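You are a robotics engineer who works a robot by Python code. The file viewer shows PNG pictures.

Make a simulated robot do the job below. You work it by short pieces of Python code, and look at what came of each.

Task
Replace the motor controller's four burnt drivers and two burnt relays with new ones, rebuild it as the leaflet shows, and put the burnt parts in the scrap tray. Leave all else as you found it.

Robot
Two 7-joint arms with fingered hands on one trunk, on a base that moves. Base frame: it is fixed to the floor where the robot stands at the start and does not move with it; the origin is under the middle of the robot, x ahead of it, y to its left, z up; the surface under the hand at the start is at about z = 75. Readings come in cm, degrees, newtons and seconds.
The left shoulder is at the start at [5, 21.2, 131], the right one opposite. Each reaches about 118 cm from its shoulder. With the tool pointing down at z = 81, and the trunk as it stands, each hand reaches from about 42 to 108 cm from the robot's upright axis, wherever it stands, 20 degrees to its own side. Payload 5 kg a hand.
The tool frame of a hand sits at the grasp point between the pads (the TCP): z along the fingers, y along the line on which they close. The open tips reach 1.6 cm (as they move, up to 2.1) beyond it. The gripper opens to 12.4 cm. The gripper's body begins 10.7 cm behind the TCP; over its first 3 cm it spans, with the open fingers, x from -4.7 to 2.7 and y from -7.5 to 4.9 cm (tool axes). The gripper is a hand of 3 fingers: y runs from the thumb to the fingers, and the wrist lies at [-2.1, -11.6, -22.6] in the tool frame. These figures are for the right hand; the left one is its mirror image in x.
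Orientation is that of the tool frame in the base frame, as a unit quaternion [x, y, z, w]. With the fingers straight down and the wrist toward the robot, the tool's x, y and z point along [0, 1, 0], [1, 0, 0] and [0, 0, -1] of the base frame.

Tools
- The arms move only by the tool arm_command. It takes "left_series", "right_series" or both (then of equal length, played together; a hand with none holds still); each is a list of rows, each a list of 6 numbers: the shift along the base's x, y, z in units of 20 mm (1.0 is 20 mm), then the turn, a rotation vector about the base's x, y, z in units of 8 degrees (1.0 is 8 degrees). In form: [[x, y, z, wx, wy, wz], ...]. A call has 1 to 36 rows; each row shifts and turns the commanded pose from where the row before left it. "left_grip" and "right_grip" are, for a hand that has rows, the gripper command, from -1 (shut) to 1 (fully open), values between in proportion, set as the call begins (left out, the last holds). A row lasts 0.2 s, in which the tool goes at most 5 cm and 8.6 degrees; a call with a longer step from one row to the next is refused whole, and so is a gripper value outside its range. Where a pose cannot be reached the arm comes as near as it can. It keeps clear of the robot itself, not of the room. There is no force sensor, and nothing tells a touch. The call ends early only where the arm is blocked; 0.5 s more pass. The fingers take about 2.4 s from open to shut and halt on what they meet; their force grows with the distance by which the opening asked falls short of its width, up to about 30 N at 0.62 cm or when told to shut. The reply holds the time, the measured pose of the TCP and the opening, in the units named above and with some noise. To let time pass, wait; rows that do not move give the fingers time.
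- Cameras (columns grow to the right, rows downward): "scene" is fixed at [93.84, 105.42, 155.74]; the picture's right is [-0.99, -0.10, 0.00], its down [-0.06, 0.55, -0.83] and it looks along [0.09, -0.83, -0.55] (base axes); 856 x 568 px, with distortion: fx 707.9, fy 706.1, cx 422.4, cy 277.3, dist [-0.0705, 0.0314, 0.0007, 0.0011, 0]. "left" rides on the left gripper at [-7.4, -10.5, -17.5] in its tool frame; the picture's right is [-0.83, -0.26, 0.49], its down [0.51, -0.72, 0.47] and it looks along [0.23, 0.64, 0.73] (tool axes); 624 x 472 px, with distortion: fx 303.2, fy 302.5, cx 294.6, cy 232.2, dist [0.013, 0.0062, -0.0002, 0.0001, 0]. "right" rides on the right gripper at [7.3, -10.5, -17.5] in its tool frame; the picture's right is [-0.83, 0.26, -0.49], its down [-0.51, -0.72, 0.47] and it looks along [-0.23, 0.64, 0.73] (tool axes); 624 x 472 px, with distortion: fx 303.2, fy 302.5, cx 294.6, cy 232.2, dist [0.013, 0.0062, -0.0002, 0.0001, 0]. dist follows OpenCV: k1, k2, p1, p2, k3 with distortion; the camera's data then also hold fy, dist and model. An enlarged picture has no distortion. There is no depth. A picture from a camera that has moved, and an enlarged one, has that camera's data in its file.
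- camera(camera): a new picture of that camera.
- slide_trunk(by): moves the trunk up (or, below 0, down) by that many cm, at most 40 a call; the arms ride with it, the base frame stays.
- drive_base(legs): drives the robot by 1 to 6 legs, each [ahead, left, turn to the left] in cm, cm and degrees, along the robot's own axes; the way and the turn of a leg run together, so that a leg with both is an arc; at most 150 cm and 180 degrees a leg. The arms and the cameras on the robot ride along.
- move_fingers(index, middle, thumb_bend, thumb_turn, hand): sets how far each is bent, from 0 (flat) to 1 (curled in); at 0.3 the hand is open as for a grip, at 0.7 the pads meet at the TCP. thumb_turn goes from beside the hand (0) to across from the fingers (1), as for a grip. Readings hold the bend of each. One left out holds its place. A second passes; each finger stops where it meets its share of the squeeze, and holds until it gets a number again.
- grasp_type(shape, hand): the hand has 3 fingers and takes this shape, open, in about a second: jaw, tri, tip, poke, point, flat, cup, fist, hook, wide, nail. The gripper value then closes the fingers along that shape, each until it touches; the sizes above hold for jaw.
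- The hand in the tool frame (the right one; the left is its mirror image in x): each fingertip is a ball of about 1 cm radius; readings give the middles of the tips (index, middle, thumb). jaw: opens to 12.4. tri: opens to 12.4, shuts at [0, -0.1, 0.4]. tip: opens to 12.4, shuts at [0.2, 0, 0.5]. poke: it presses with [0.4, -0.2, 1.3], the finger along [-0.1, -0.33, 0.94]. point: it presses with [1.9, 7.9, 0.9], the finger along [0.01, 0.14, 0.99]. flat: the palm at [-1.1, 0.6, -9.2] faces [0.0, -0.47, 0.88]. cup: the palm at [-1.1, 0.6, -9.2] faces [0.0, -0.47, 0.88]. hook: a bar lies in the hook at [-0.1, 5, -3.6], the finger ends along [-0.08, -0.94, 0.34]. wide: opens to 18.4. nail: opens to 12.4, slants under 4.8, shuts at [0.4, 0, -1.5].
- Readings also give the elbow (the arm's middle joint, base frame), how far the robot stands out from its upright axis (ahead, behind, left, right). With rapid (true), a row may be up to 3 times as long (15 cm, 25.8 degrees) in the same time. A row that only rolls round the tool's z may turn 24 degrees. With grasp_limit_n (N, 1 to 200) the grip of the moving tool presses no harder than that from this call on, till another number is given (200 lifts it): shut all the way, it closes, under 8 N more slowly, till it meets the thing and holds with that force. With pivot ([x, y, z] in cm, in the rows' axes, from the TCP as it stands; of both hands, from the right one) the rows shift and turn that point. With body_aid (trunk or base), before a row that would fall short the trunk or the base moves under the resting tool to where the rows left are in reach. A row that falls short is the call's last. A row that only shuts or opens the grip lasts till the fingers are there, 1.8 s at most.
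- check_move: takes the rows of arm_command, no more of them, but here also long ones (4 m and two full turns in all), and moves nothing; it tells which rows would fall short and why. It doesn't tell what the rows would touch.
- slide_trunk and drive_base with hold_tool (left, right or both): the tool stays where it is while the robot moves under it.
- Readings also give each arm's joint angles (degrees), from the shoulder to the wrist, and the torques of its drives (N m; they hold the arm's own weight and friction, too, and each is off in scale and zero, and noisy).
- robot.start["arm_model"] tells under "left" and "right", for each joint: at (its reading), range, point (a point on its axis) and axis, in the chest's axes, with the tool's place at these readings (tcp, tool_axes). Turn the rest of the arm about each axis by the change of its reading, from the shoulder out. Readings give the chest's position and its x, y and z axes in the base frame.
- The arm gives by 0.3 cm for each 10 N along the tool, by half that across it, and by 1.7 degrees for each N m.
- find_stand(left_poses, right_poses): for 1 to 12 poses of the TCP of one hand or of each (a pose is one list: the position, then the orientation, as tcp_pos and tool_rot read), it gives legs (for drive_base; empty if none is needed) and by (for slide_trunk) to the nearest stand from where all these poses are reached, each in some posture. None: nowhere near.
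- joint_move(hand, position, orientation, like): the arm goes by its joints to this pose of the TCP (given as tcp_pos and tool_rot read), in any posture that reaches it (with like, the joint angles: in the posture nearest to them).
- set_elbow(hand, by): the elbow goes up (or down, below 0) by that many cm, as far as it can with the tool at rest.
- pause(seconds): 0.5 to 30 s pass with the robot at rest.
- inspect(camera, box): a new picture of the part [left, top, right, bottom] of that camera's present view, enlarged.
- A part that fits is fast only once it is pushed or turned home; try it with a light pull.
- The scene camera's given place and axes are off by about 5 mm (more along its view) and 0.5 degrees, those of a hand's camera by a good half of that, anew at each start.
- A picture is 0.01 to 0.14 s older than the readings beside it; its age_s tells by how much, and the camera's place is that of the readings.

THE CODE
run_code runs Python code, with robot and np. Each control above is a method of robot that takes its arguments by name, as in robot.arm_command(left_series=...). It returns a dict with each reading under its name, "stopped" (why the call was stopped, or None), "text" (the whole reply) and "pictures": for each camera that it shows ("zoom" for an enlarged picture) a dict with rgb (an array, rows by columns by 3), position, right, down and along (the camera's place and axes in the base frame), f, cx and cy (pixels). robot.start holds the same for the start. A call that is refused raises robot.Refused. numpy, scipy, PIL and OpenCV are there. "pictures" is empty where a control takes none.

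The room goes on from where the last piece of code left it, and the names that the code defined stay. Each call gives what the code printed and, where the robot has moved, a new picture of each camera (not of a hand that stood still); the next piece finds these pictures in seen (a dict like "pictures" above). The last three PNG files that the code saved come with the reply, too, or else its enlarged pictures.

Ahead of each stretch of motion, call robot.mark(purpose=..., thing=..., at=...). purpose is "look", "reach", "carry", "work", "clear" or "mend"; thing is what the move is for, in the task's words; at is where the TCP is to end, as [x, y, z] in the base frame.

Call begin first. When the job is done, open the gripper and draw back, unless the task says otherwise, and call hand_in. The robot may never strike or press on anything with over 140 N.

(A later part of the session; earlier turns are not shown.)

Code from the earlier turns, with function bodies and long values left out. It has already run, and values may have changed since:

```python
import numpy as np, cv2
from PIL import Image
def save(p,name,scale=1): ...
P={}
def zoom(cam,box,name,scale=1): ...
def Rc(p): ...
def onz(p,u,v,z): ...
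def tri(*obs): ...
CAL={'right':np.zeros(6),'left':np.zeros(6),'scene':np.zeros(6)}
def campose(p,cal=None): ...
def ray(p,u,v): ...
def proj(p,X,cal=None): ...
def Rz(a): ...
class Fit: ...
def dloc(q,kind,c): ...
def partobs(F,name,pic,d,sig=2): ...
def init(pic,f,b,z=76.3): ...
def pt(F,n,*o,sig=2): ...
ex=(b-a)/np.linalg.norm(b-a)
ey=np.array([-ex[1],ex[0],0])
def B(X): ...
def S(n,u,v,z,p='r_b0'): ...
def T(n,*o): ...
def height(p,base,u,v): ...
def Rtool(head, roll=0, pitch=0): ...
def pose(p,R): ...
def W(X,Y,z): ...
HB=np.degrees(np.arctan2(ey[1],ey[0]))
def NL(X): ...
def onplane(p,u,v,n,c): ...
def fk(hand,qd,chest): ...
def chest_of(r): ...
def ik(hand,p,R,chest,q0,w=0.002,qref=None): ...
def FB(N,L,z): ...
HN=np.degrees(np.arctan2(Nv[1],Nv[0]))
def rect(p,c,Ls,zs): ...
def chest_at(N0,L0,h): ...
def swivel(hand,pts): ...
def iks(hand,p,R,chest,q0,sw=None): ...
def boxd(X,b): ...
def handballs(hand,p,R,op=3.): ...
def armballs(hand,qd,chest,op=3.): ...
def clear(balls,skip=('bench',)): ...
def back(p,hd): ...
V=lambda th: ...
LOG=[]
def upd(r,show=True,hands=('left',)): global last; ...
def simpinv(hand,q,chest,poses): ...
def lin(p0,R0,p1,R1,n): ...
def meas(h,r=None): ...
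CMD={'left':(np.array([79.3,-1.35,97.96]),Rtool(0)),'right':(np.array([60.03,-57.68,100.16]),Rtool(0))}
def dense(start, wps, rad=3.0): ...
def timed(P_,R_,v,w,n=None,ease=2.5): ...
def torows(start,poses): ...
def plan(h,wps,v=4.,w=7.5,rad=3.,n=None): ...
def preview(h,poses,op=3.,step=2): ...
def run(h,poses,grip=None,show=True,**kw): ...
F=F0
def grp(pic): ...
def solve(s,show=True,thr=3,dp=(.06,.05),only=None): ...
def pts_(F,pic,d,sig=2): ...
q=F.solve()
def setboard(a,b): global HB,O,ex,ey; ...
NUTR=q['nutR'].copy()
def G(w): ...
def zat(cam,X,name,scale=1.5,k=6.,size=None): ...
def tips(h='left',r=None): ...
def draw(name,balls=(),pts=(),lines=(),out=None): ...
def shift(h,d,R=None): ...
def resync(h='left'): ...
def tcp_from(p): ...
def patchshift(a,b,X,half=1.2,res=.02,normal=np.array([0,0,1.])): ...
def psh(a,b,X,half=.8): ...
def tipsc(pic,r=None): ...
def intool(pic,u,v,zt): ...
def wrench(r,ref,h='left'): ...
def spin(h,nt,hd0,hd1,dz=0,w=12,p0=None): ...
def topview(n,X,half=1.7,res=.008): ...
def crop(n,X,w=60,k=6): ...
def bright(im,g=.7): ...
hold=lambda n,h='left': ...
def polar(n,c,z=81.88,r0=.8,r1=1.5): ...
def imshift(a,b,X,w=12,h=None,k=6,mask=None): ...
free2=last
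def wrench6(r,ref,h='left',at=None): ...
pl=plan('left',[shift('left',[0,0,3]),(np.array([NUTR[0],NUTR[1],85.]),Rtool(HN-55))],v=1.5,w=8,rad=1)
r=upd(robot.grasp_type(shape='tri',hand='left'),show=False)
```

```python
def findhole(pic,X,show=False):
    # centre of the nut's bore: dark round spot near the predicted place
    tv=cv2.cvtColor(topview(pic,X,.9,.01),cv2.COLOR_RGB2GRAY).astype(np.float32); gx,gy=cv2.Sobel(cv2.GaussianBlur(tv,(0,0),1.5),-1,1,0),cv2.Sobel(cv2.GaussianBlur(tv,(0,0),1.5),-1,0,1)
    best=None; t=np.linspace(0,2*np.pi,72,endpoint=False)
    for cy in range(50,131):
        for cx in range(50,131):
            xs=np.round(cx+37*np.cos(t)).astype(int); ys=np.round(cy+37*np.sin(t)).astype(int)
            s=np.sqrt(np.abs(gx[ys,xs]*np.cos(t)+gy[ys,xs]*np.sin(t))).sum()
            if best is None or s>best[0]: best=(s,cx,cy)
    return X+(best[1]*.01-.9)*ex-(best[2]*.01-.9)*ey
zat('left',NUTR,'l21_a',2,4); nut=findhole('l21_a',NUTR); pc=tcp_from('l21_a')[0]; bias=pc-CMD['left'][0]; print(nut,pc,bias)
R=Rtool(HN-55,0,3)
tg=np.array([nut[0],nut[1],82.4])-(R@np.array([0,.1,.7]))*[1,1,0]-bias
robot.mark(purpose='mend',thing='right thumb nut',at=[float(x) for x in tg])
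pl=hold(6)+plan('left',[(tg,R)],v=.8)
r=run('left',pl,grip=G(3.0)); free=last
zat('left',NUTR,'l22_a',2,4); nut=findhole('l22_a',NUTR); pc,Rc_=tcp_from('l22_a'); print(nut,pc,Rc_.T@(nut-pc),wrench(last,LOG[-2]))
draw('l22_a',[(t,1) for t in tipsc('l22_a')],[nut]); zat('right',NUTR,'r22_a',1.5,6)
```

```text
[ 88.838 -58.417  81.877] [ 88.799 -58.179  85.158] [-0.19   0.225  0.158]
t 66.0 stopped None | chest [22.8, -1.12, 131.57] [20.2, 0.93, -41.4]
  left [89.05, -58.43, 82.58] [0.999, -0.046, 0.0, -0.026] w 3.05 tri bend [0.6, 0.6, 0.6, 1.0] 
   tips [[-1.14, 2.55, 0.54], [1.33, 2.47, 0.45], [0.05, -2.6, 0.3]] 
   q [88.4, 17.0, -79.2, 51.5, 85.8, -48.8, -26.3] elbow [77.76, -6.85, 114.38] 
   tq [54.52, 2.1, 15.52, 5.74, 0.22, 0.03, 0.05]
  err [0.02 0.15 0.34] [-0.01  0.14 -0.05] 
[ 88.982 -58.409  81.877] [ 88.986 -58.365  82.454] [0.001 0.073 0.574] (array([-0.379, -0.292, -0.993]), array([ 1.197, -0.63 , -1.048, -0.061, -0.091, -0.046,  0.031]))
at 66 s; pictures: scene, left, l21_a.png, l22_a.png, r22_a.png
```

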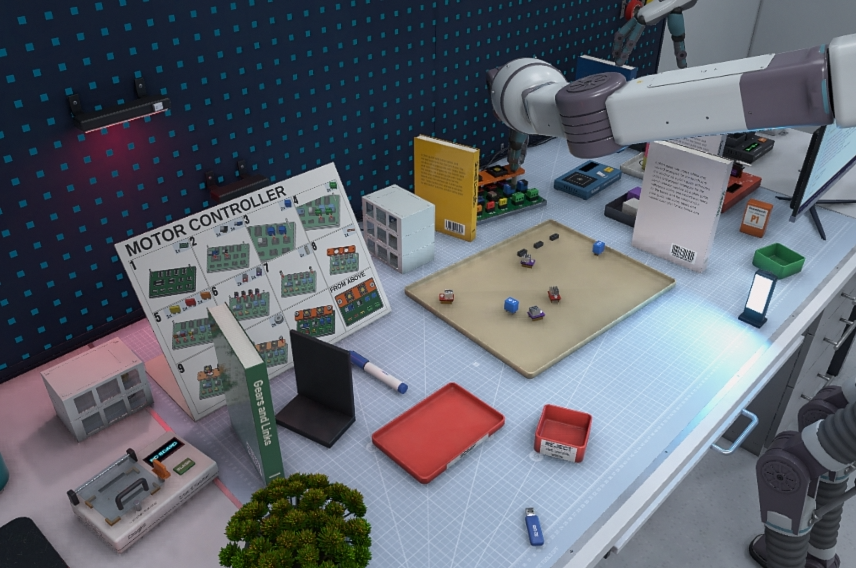

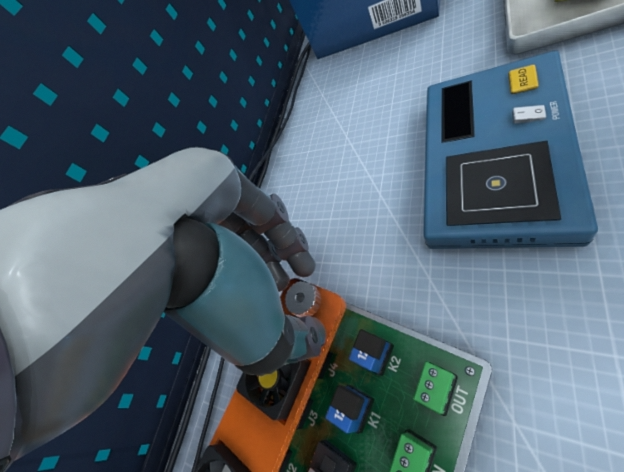

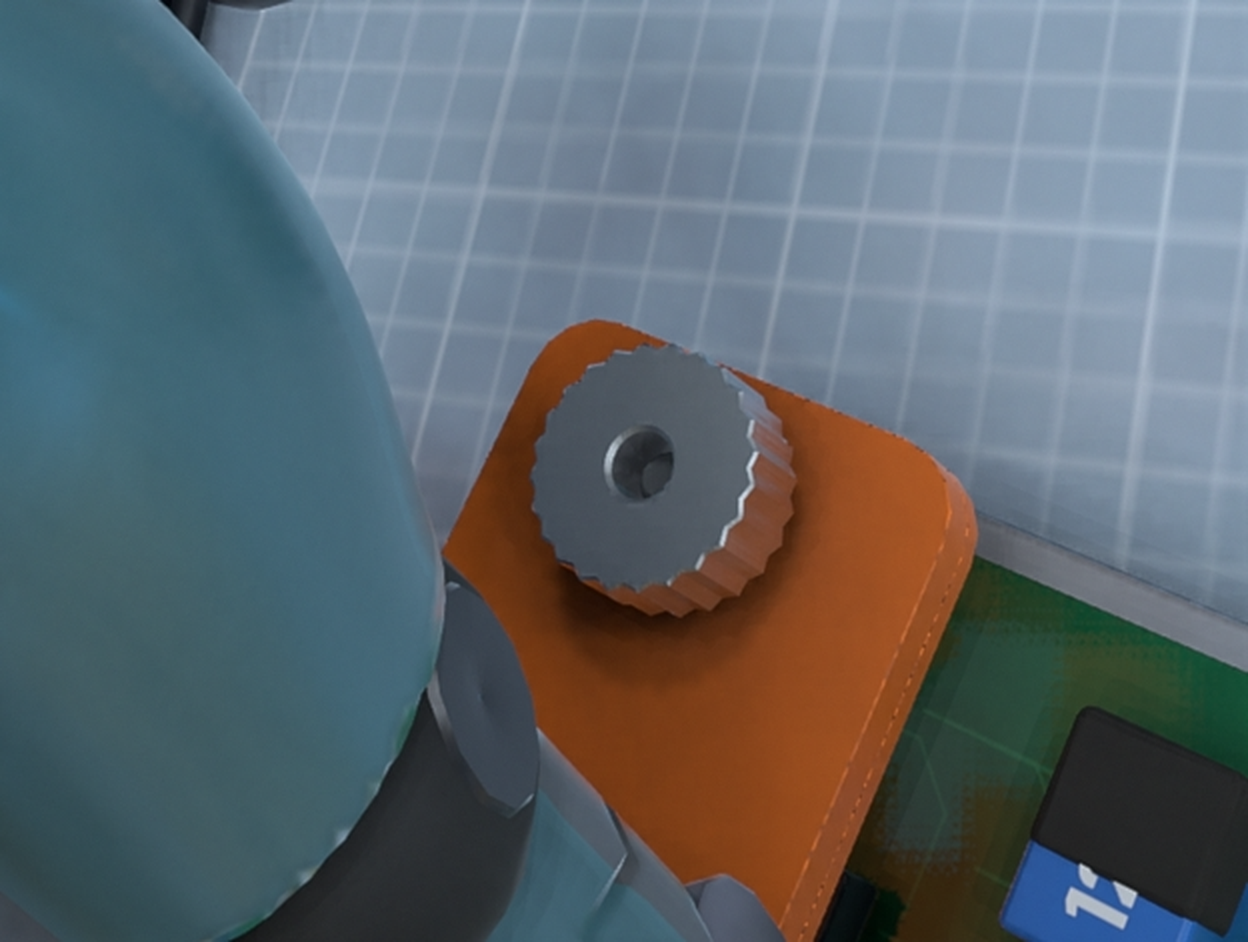

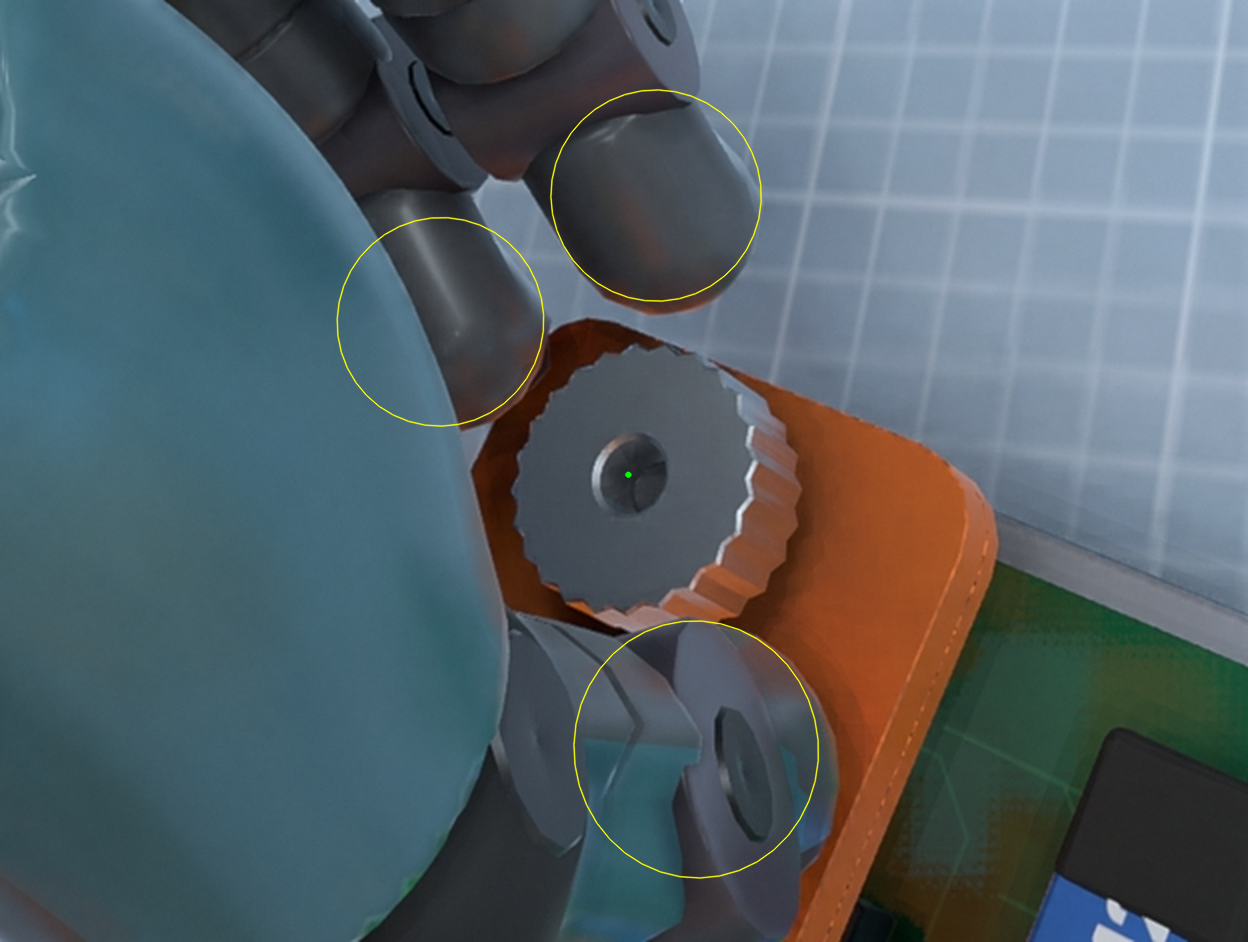

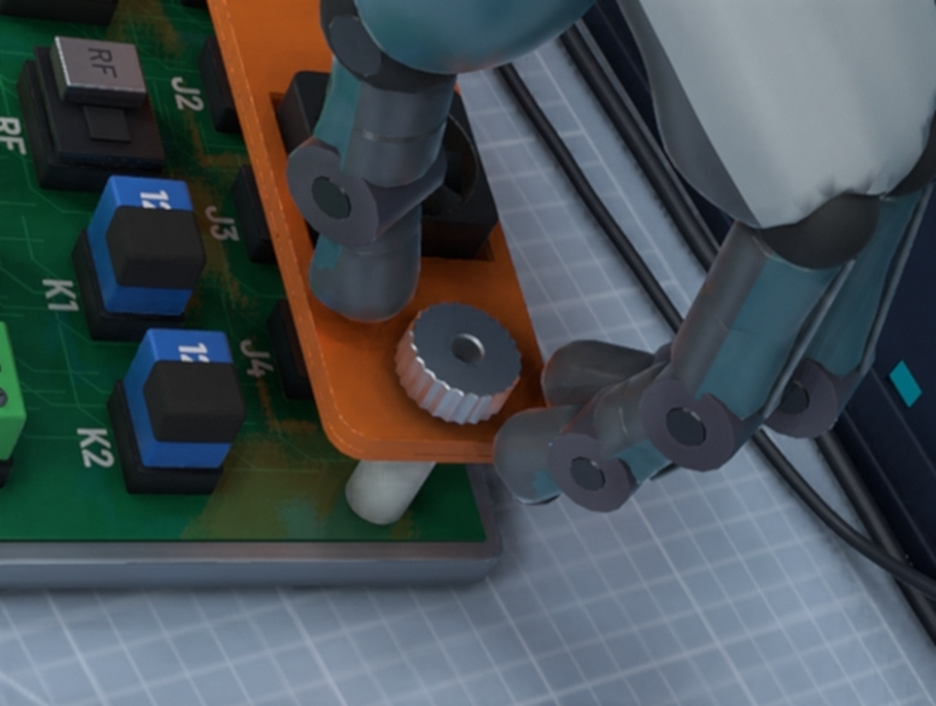

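```python
robot.mark(purpose='work',thing='right thumb nut',at=[float(NUTR[0]),float(NUTR[1]),82.4])
t_=shift('left',[0,0,-.1]); r=run('left',[t_]*4,grip=-1,grasp_limit_n=20); print(wrench6(last,free,at=[0,.1,.8]))
zat('left',NUTR,'l23_a',1.5,4); zat('right',NUTR,'r23_a',1.5,6)
def spin2(h,nt,dh,dz=0,w=20,ease=1.8):
    p0,R0=CMD[h]; c=p0+R0@nt
    n=int(np.ceil(abs(dh)/w+ease-1)); k=np.arange(n)+.5; vel=np.minimum(1,np.minimum(k+.5,n-k+.5)/ease); t=np.cumsum(vel)/vel.sum()
    return [(c-Rz(dh*x)@R0@nt+[0,0,dz*x],Rz(dh*x)@R0) for x in t]
pl=spin2('left',np.array([0,.1,.8]),112.5,0,w=23); preview('left',pl)
r=run('left',pl,rapid=True)
zat('left',NUTR,'l24_a',1.5,4); zat('scene',NUTR,'s24_a',1.5)
print(imshift('s13_a','s24_a',q['scFR'],10),imshift('s13_a','s24_a',NUTR,13,8))
rows=[polar(n,findhole(n,NUTR)) for n in ('l22_a','l23_a','l24_a')]
im=bright(np.vstack(rows)).copy()
for a in range(0,360,15): cv2.line(im,(a*4,0),(a*4,im.shape[0]),(0,255,0),1)
Image.fromarray(np.vstack([im,np.pad(bright(np.hstack([topview(n,NUTR) for n in ('l22_a','l23_a','l24_a')])),((0,0),(0,165),(0,0)))])).save('a.png')
```

```text
t 67.7 stopped None | chest [22.77, -1.1, 131.57] [20.2, 0.92, -41.4]
  left [89.0, -58.47, 82.57] [0.999, -0.046, 0.001, -0.026] w 1.09 tri bend [0.67, 0.69, 0.65, 1.0] 
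   tips [[-1.31, 1.41, 0.49], [1.27, 1.09, 0.48], [-0.01, -2.05, 0.4]] 
   q [88.3, 17.0, -79.3, 51.6, 85.7, -48.7, -26.2] elbow [77.76, -6.85, 114.38] 
   tq [51.77, 2.68, 14.63, 4.79, 0.22, -0.55, -0.04]
  err [-0.03  0.11  0.43] [-0.02  0.02 -0.06] 
(array([ 0.06,  1.34, -2.23, -0.03,  0.19, -0.17]), array([0.44, 0.65, 0.48, 0.13, 0.12, 0.08]), array([-0.3 , -0.25,  0.36, -0.42,  0.06, -0.02, -0.01]))
rows 6 min clearance (np.float64(6.6), 'wall') at row 2 final q [ 91.   3. -87.  46.  41. -87. 107.] elbow [ 65.705  33.196 115.228] min j4 46 max|j6| 87
t 69.8 stopped None | chest [22.63, -0.72, 131.5] [20.2, 0.94, -41.3]
  left [89.21, -57.89, 83.11] [0.593, 0.805, -0.019, -0.012] w 0.39 tri bend [0.71, 0.72, 0.68, 1.0] 
   tips [[-1.2, 0.57, 0.33], [1.33, 0.4, 0.26], [0.92, -0.65, -0.08]] 
   q [84.6, 2.7, -70.5, 47.7, 25.5, -92.0, 101.2] elbow [70.19, -16.28, 111.5] 
   tq [44.11, -11.5, 10.77, 9.56, 1.01, 2.98, 0.57]
  err [0.24 0.76 0.97] [-0.05 -0.47 -0.03] 
(array([-0.01,  0.11], dtype=float32), 0.96) (array([ 3.11, -1.93], dtype=float32), 0.36)
at 70 s; pictures: scene, right, left, l24_a.png, s24_a.png, a.png
```

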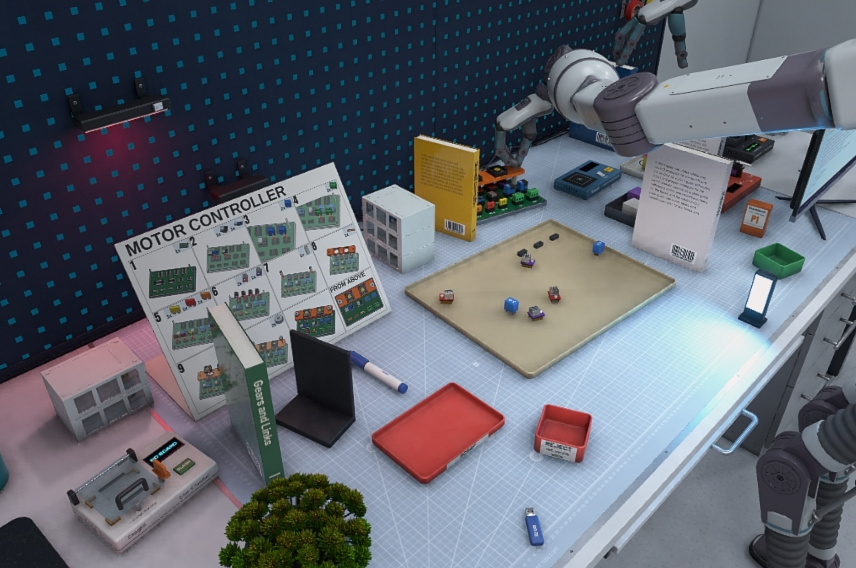

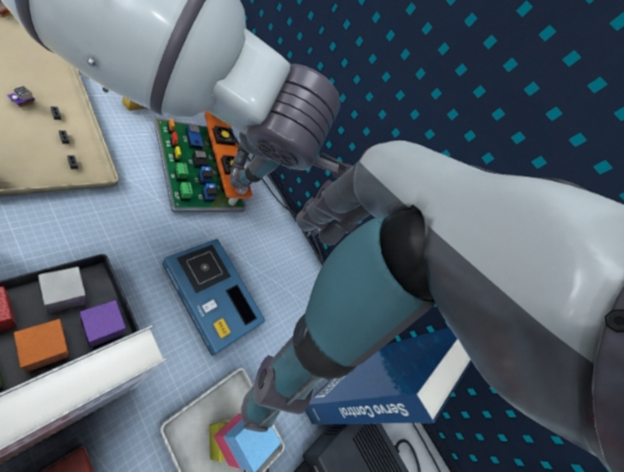

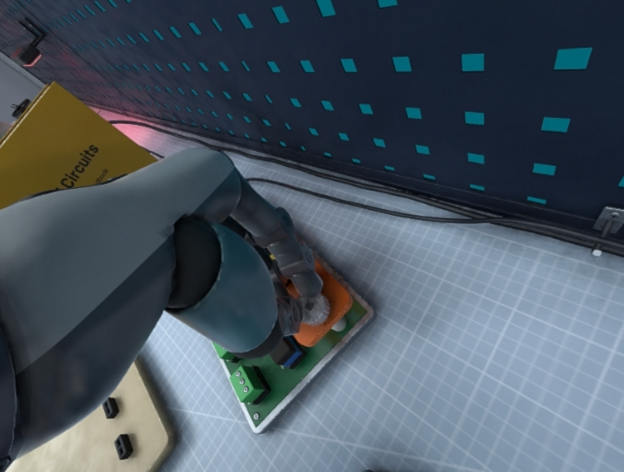

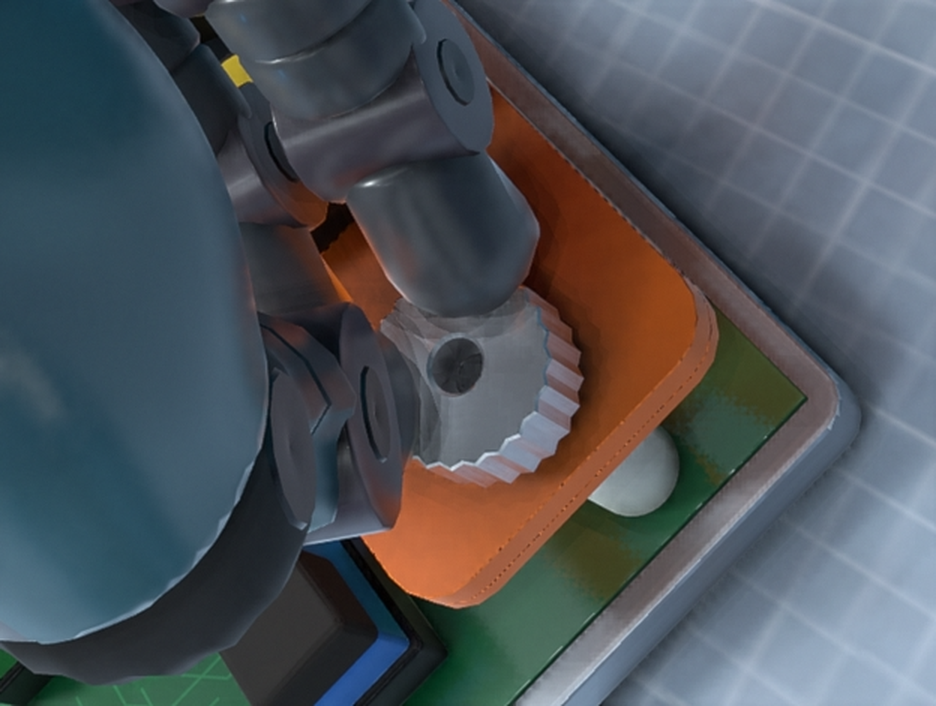

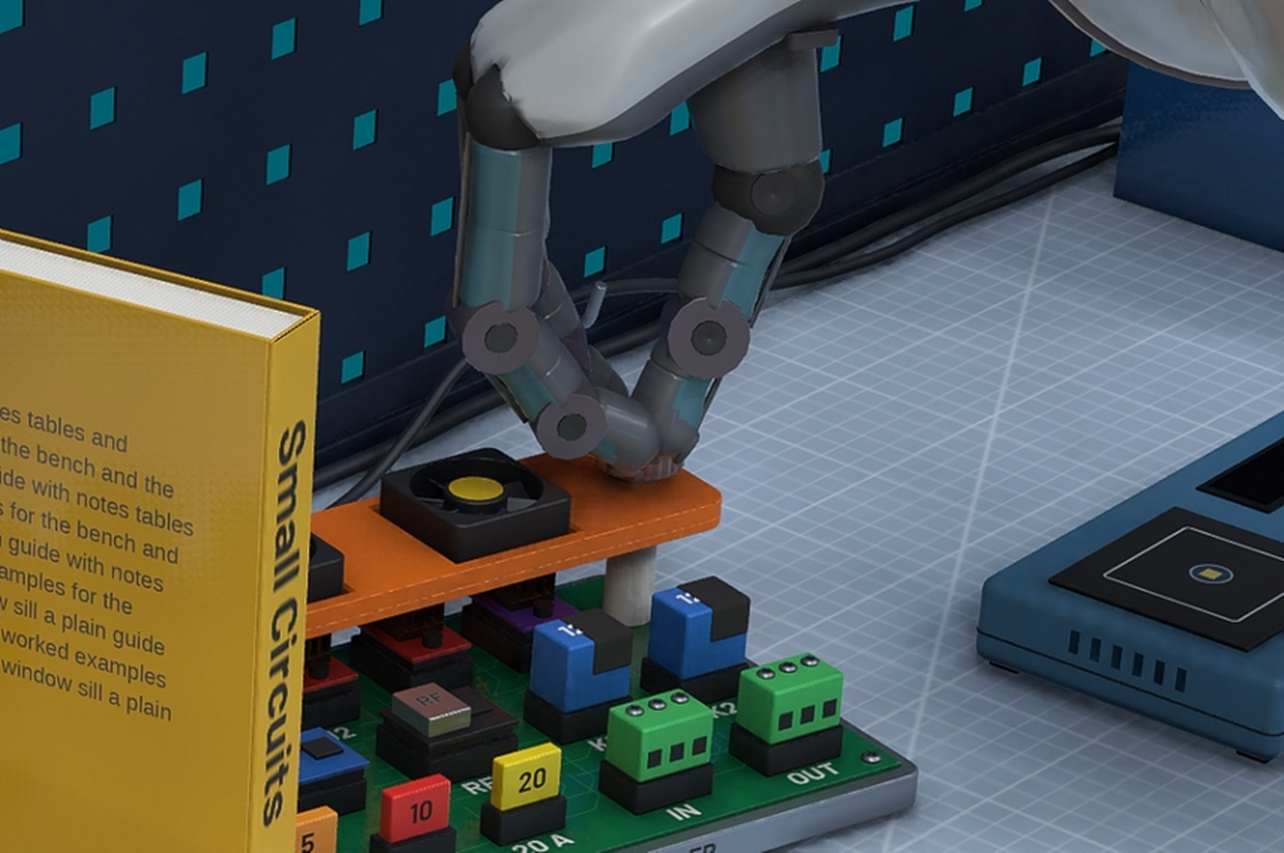

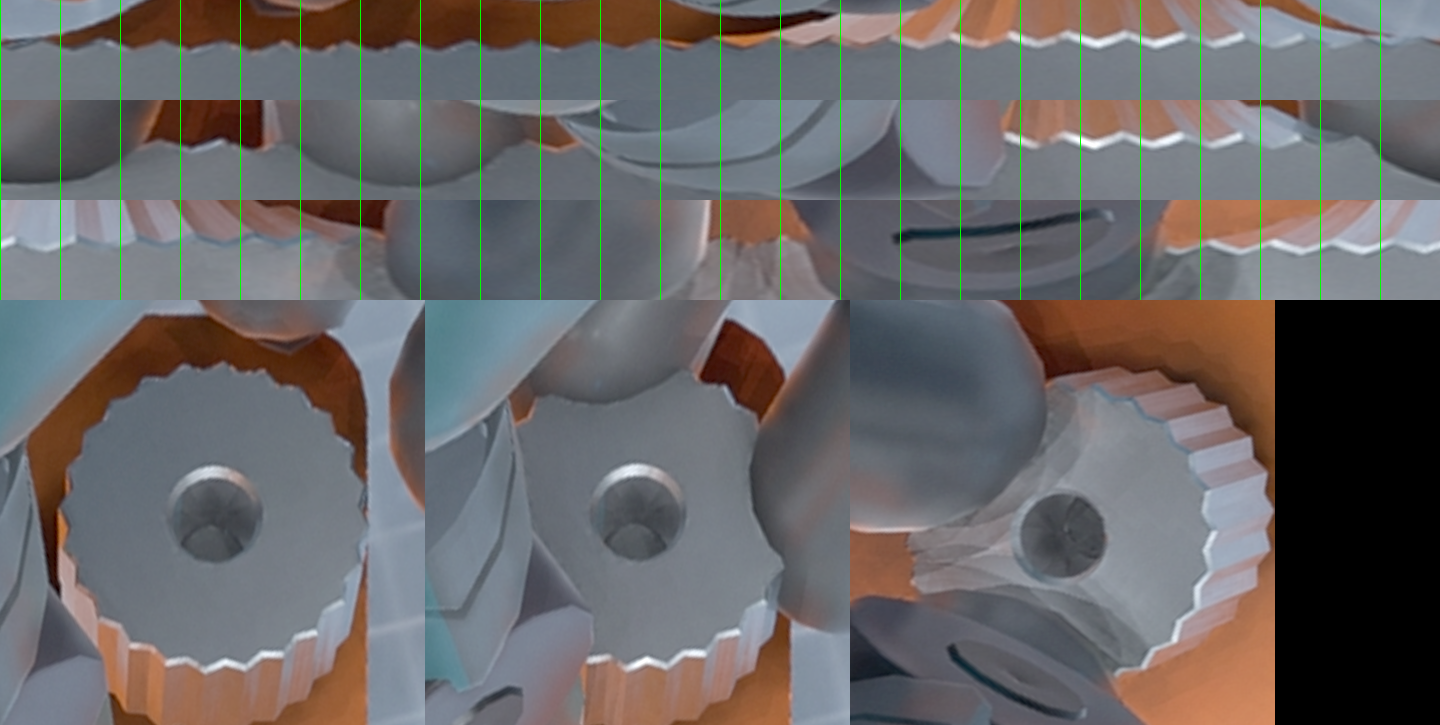

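```python
r=run('left',hold(1),grip=G(3.2)); print(wrench6(LOG[-2],last,at=[0,.1,.8]))
zat('left',NUTR,'l25_a',1.5,4); zat('scene',NUTR,'s25_a',1.5)
print(imshift('s13_a','s25_a',q['scFR'],10),imshift('s12_a','s25_a',NUTR,10,6))
rows=[polar(n,findhole(n,NUTR)) for n in ('l22_a','l24_a','l25_a')]
im=bright(np.vstack(rows)).copy()
for a in range(0,360,15): cv2.line(im,(a*4,0),(a*4,im.shape[0]),(0,255,0),1)
Image.fromarray(np.vstack([im,bright(np.hstack([crop(n,NUTR-[0,0,.5],40) for n in ('s3_a','s12_a','s25_a')]))])).save('a.png')
pc,Rc_=tcp_from('l25_a'); print(pc,Rc_.T@(findhole('l25_a',NUTR)-pc))
```

```text
t 71.1 stopped None | chest [22.72, -0.99, 131.52] [20.2, 0.93, -41.4]
  left [89.01, -58.57, 82.5] [0.592, 0.805, -0.02, -0.013] w 3.18 tri bend [0.59, 0.6, 0.6, 1.0] 
   tips [[-1.2, 2.53, 0.43], [1.21, 2.53, 0.41], [-0.07, -2.83, 0.35]] 
   q [84.6, 1.9, -70.6, 46.6, 25.5, -91.4, 101.4] elbow [69.64, -16.38, 111.41] 
   tq [49.03, -1.84, 11.46, 6.81, -0.73, -1.03, -0.05]
  err [0.04 0.08 0.36] [-0.07 -0.3   0.06] 
(array([ -1.04, -16.02, -11.37,   0.03,  -0.06,   0.19]), array([0.43, 0.63, 0.46, 0.14, 0.1 , 0.07]), array([ 0.08, -0.1 , -0.15, -0.02, -0.01, -0.  ,  0.  ]))
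(array([-0.01,  0.1 ], dtype=float32), 0.96) (array([0.92, 0.02], dtype=float32), 0.96)
[ 89.022 -58.563  82.495] [ 0.357 -0.099  0.622]
at 71 s; pictures: scene, right, left, l25_a.png, s25_a.png, a.png
```

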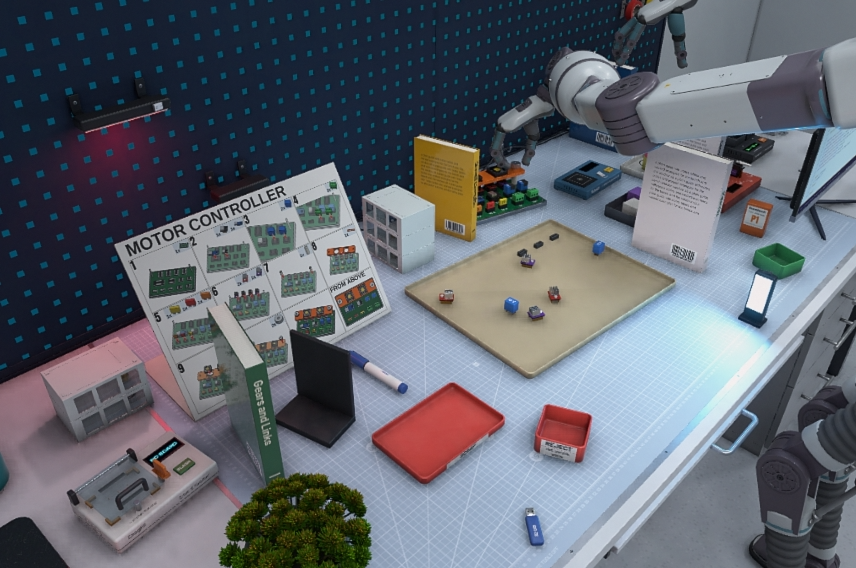

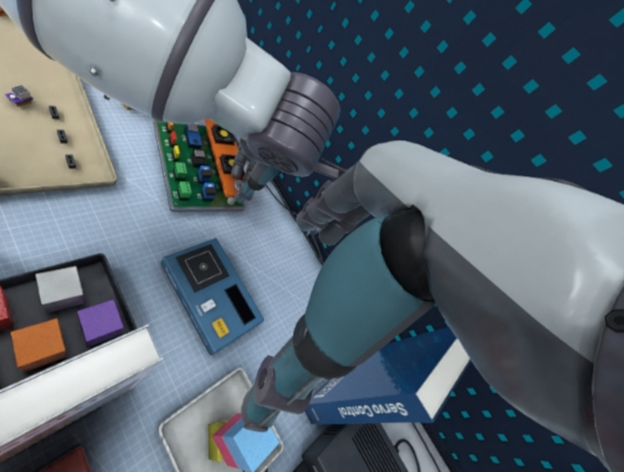

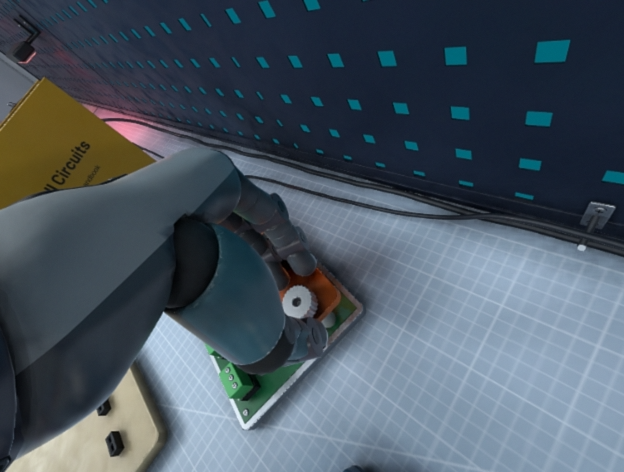

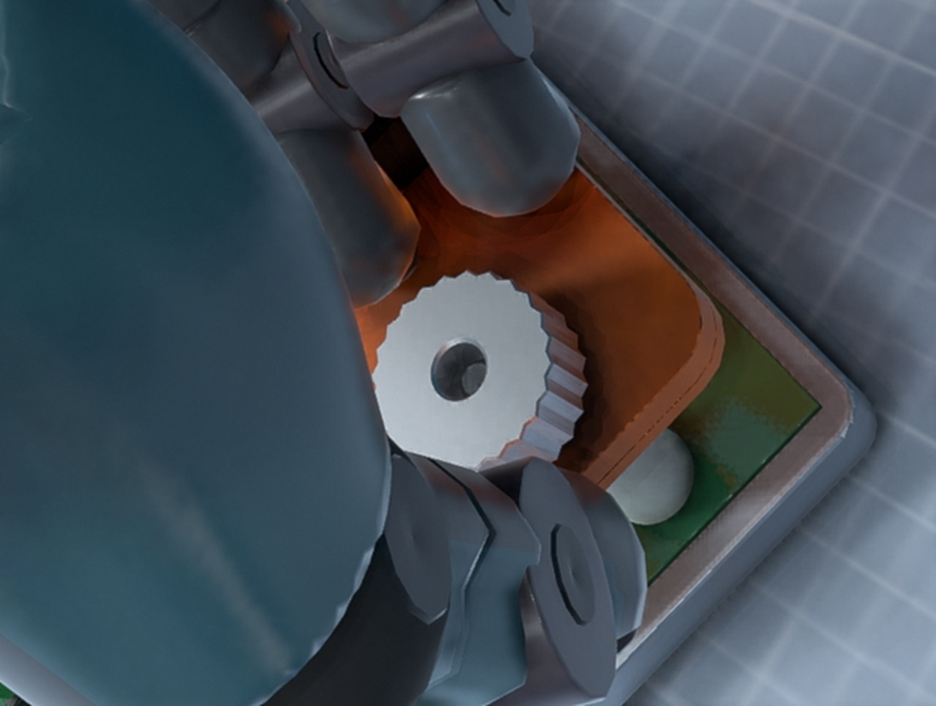

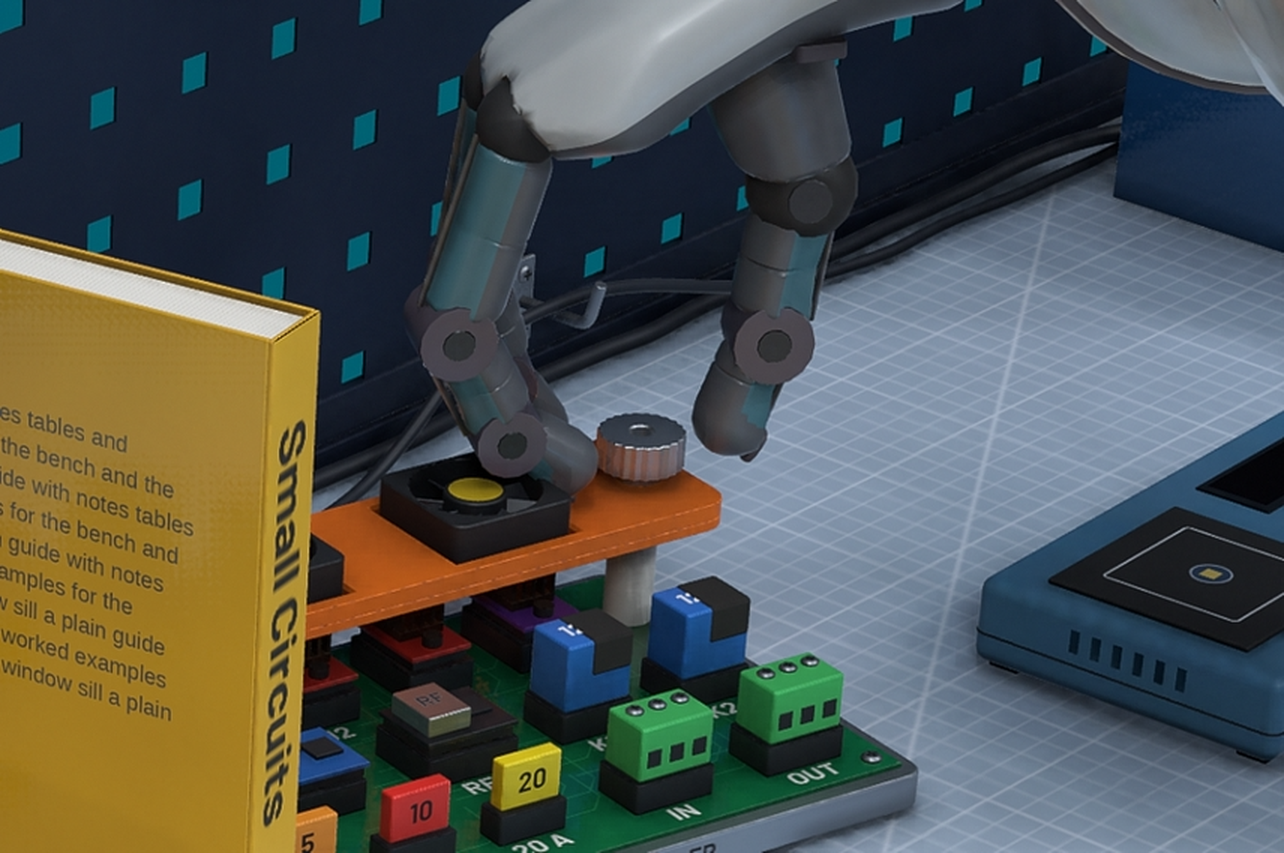

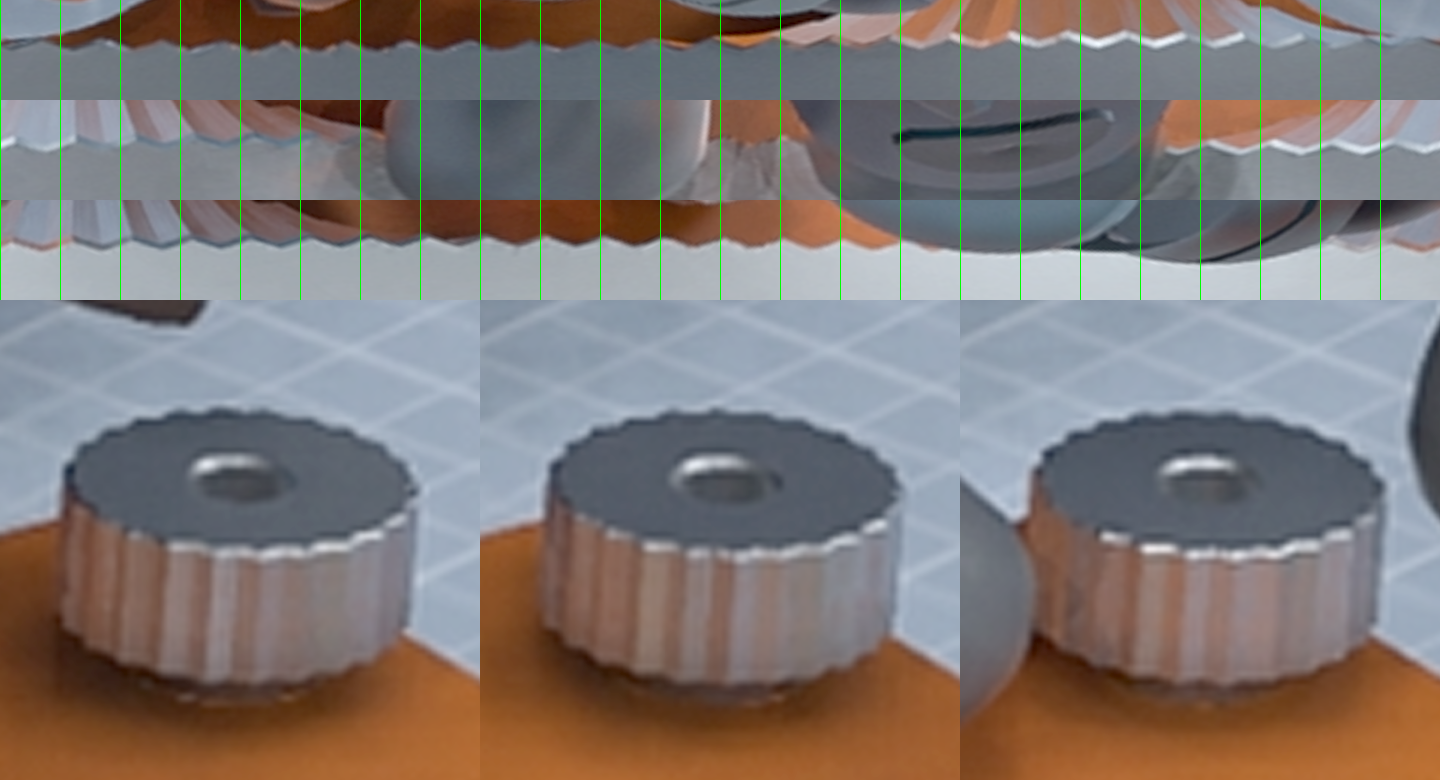

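```python
for n in ('l3_a','l4_a','l5_a','l6_a','l7_a','l9_a','l12_a','l13_a','l17_a','l21_a','l22_a','l23_a','l25_a'):
    h=findhole(n,NUTR); p,R=tcp_from(n); print(n,round(np.degrees(np.arctan2(R[1,1],R[0,1]))-HN),np.round(h-NUTR,2),'in tool axes',np.round(R.T@(h-NUTR),2),'z',round(p[2],2))
    if n not in ('l6_a','l7_a','l17_a','l23_a'): F.ob(n,lambda q:q['nutR'],proj(n,h)[0],2)
pts_(F,'l3_a',{}); P['left25']=dict(robot.camera(camera='left')['pictures']['left'],cam='left')
q=F.solve(dp=(.09,.06),only=('cal','nut','zt','sc'))
```

```text
l3_a -60 [0.02 0.01 0.  ] in tool axes [ 0.01 -0.01 -0.  ] z 86.43
l4_a -60 [0.02 0.11 0.  ] in tool axes [-0.   -0.11  0.  ] z 82.38
l5_a -60 [ 0.02 -0.06  0.  ] in tool axes [ 0.03  0.06 -0.  ] z 82.55
l6_a -60 [ 0.07 -0.12  0.  ] in tool axes [ 0.09  0.11 -0.  ] z 82.64
l7_a 20 [-0.01  0.06  0.  ] in tool axes [ 0.05 -0.03 -0.  ] z 82.51
l9_a 20 [-0.08  0.07  0.  ] in tool axes [ 0.04 -0.09 -0.  ] z 82.36
l12_a -13 [-0.08  0.01  0.  ] in tool axes [-0.06 -0.06  0.  ] z 85.16
l13_a -13 [-0.15  0.11  0.  ] in tool axes [-0.05 -0.18 -0.  ] z 80.28
l17_a 9 [0.   0.01 0.  ] in tool axes [ 0.01 -0.01 -0.  ] z 80.56
l21_a -55 [-0.15 -0.01  0.  ] in tool axes [-0.15  0.03 -0.  ] z 85.16
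l22_a -55 [-0.01 -0.01  0.  ] in tool axes [-0.01  0.01 -0.  ] z 82.45
l23_a -55 [ 0.01 -0.01  0.  ] in tool axes [ 0.01  0.01 -0.  ] z 82.45
l25_a 58 [-0.19  0.14  0.  ] in tool axes [ 0.19 -0.14  0.01] z 82.5
cal_right [-0.063  0.11   0.037 -0.072  0.001  0.04 ] +- [0.126 0.122 0.119 0.114 0.114 0.078]
cal_left [-0.211 -0.132 -0.087 -0.133 -0.025 -0.026] +- [0.094 0.084 0.119 0.087 0.091 0.07 ]
cal_scene [-0.19   0.444  0.298  0.167  0.359  0.134] +- [0.237 0.207 0.301 0.07  0.076 0.07 ]
zt 75.144 +- 0.155
nutR [ 88.877 -58.402  81.903] +- [0.05  0.054 0.156]
scIN [ 88.229 -47.814  78.675] +- [0.056 0.059 0.155]
scFL [ 98.1   -38.461  76.161] +- [0.069 0.067 0.158]
nutL [103.975 -47.191  81.904] +- [0.078 0.074 0.158]
scFR [ 82.221 -50.274  76.158] +- [0.056 0.058 0.158]
scOUT [ 84.708 -50.429  78.674] +- [0.057 0.058 0.155]
rms 0.5379213159010907
  out s_p1 [563. 716.] [8.572 6.584]
  out s_p1 [652. 696.] [0.941 7.198]
at 71 s; pictures: none, as the robot has not moved
```

```python
for k in CAL: CAL[k]=q['cal_'+k].copy()
setboard(q['scFL'],q['scFR']); NUTR=q['nutR'].copy(); NUTL=q['nutL'].copy(); print(B(NUTR),B(NUTL),HB)
def head(R): return np.degrees(np.arctan2(R[1,1],R[0,1]))
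def armerr(hd): # true minus aim, by heading (bench), at the right nut
    t=(hd-HN+55)/112; return np.array([-.15+.28*t,.23-.28*t,.2])
robot.mark(purpose='mend',thing='right thumb nut',at=[float(NUTR[0]),float(NUTR[1]),80.4])
R=Rtool(HB-35); NT=np.array([-.38,-.2,0]); top=NUTR*[1,1,0]-R@NT-armerr(HB-35)
pl=plan('left',[shift('left',[0,0,2.6]),(top+[0,0,84.9],R)],v=1.5,w=8.2,rad=1); r=run('left',pl,show=False)
r=upd(robot.grasp_type(shape='nail',hand='left'),show=False)
r=run('left',hold(7)+plan('left',[(top+[0,0,80.33],R)],v=1.2),grip=G(3.1)); free=last
def nut_in_tool(name,X=None,z=None):
    X=NUTR if X is None else X
    zat('left',X,name,1.5,4); h=findhole(name,X); p,R=tcp_from(name); t=R.T@(h-p); print(name,'nut in tool',np.round(t,2),'tcp',np.round(p,2)); return t
nut_in_tool('l26_a'); draw('l26_a',[(t,1) for t in tipsc('l26_a')[[0,2]]],[]); zat('scene',NUTR,'s26_a',1.5); zat('right',NUTR,'r26_a',1.5,6); print(wrench(last,LOG[-2]))
```

```text
[ 9.406 10.494 81.903] [-9.398 10.511 81.904] -53.35414694972271
  err [-0.08  0.14  0.1 ] [0.23 0.12 0.19] 
t 80.7 stopped None | chest [22.64, -0.91, 131.54] [20.2, 0.93, -41.4]
  left [89.29, -58.74, 80.3] [1.0, 0.017, -0.001, 0.0] w 3.1 nail bend [0.71, 0.93, 0.5, 1.0] 
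   tips [[-0.31, 2.55, -1.59], [1.27, -0.4, -5.74], [-0.25, -2.6, -1.59]] 
   q [83.4, 17.5, -72.5, 53.8, 75.0, -46.0, -17.5] elbow [77.06, -5.75, 110.65] 
   tq [53.55, 3.04, 15.64, 7.51, 0.02, 0.04, 0.04]
  err [-0.11  0.06  0.17] [-0.    0.11  0.3 ] 
l26_a nut in tool [-0.38 -0.19 -1.54] tcp [ 89.19 -58.7   80.37]
(array([-0.517,  0.458, -0.15 ]), array([ 0.567,  0.291, -0.879,  0.802, -0.219,  0.027,  0.078]))
at 81 s; pictures: scene, left, l26_a.png, s26_a.png, r26_a.png
```

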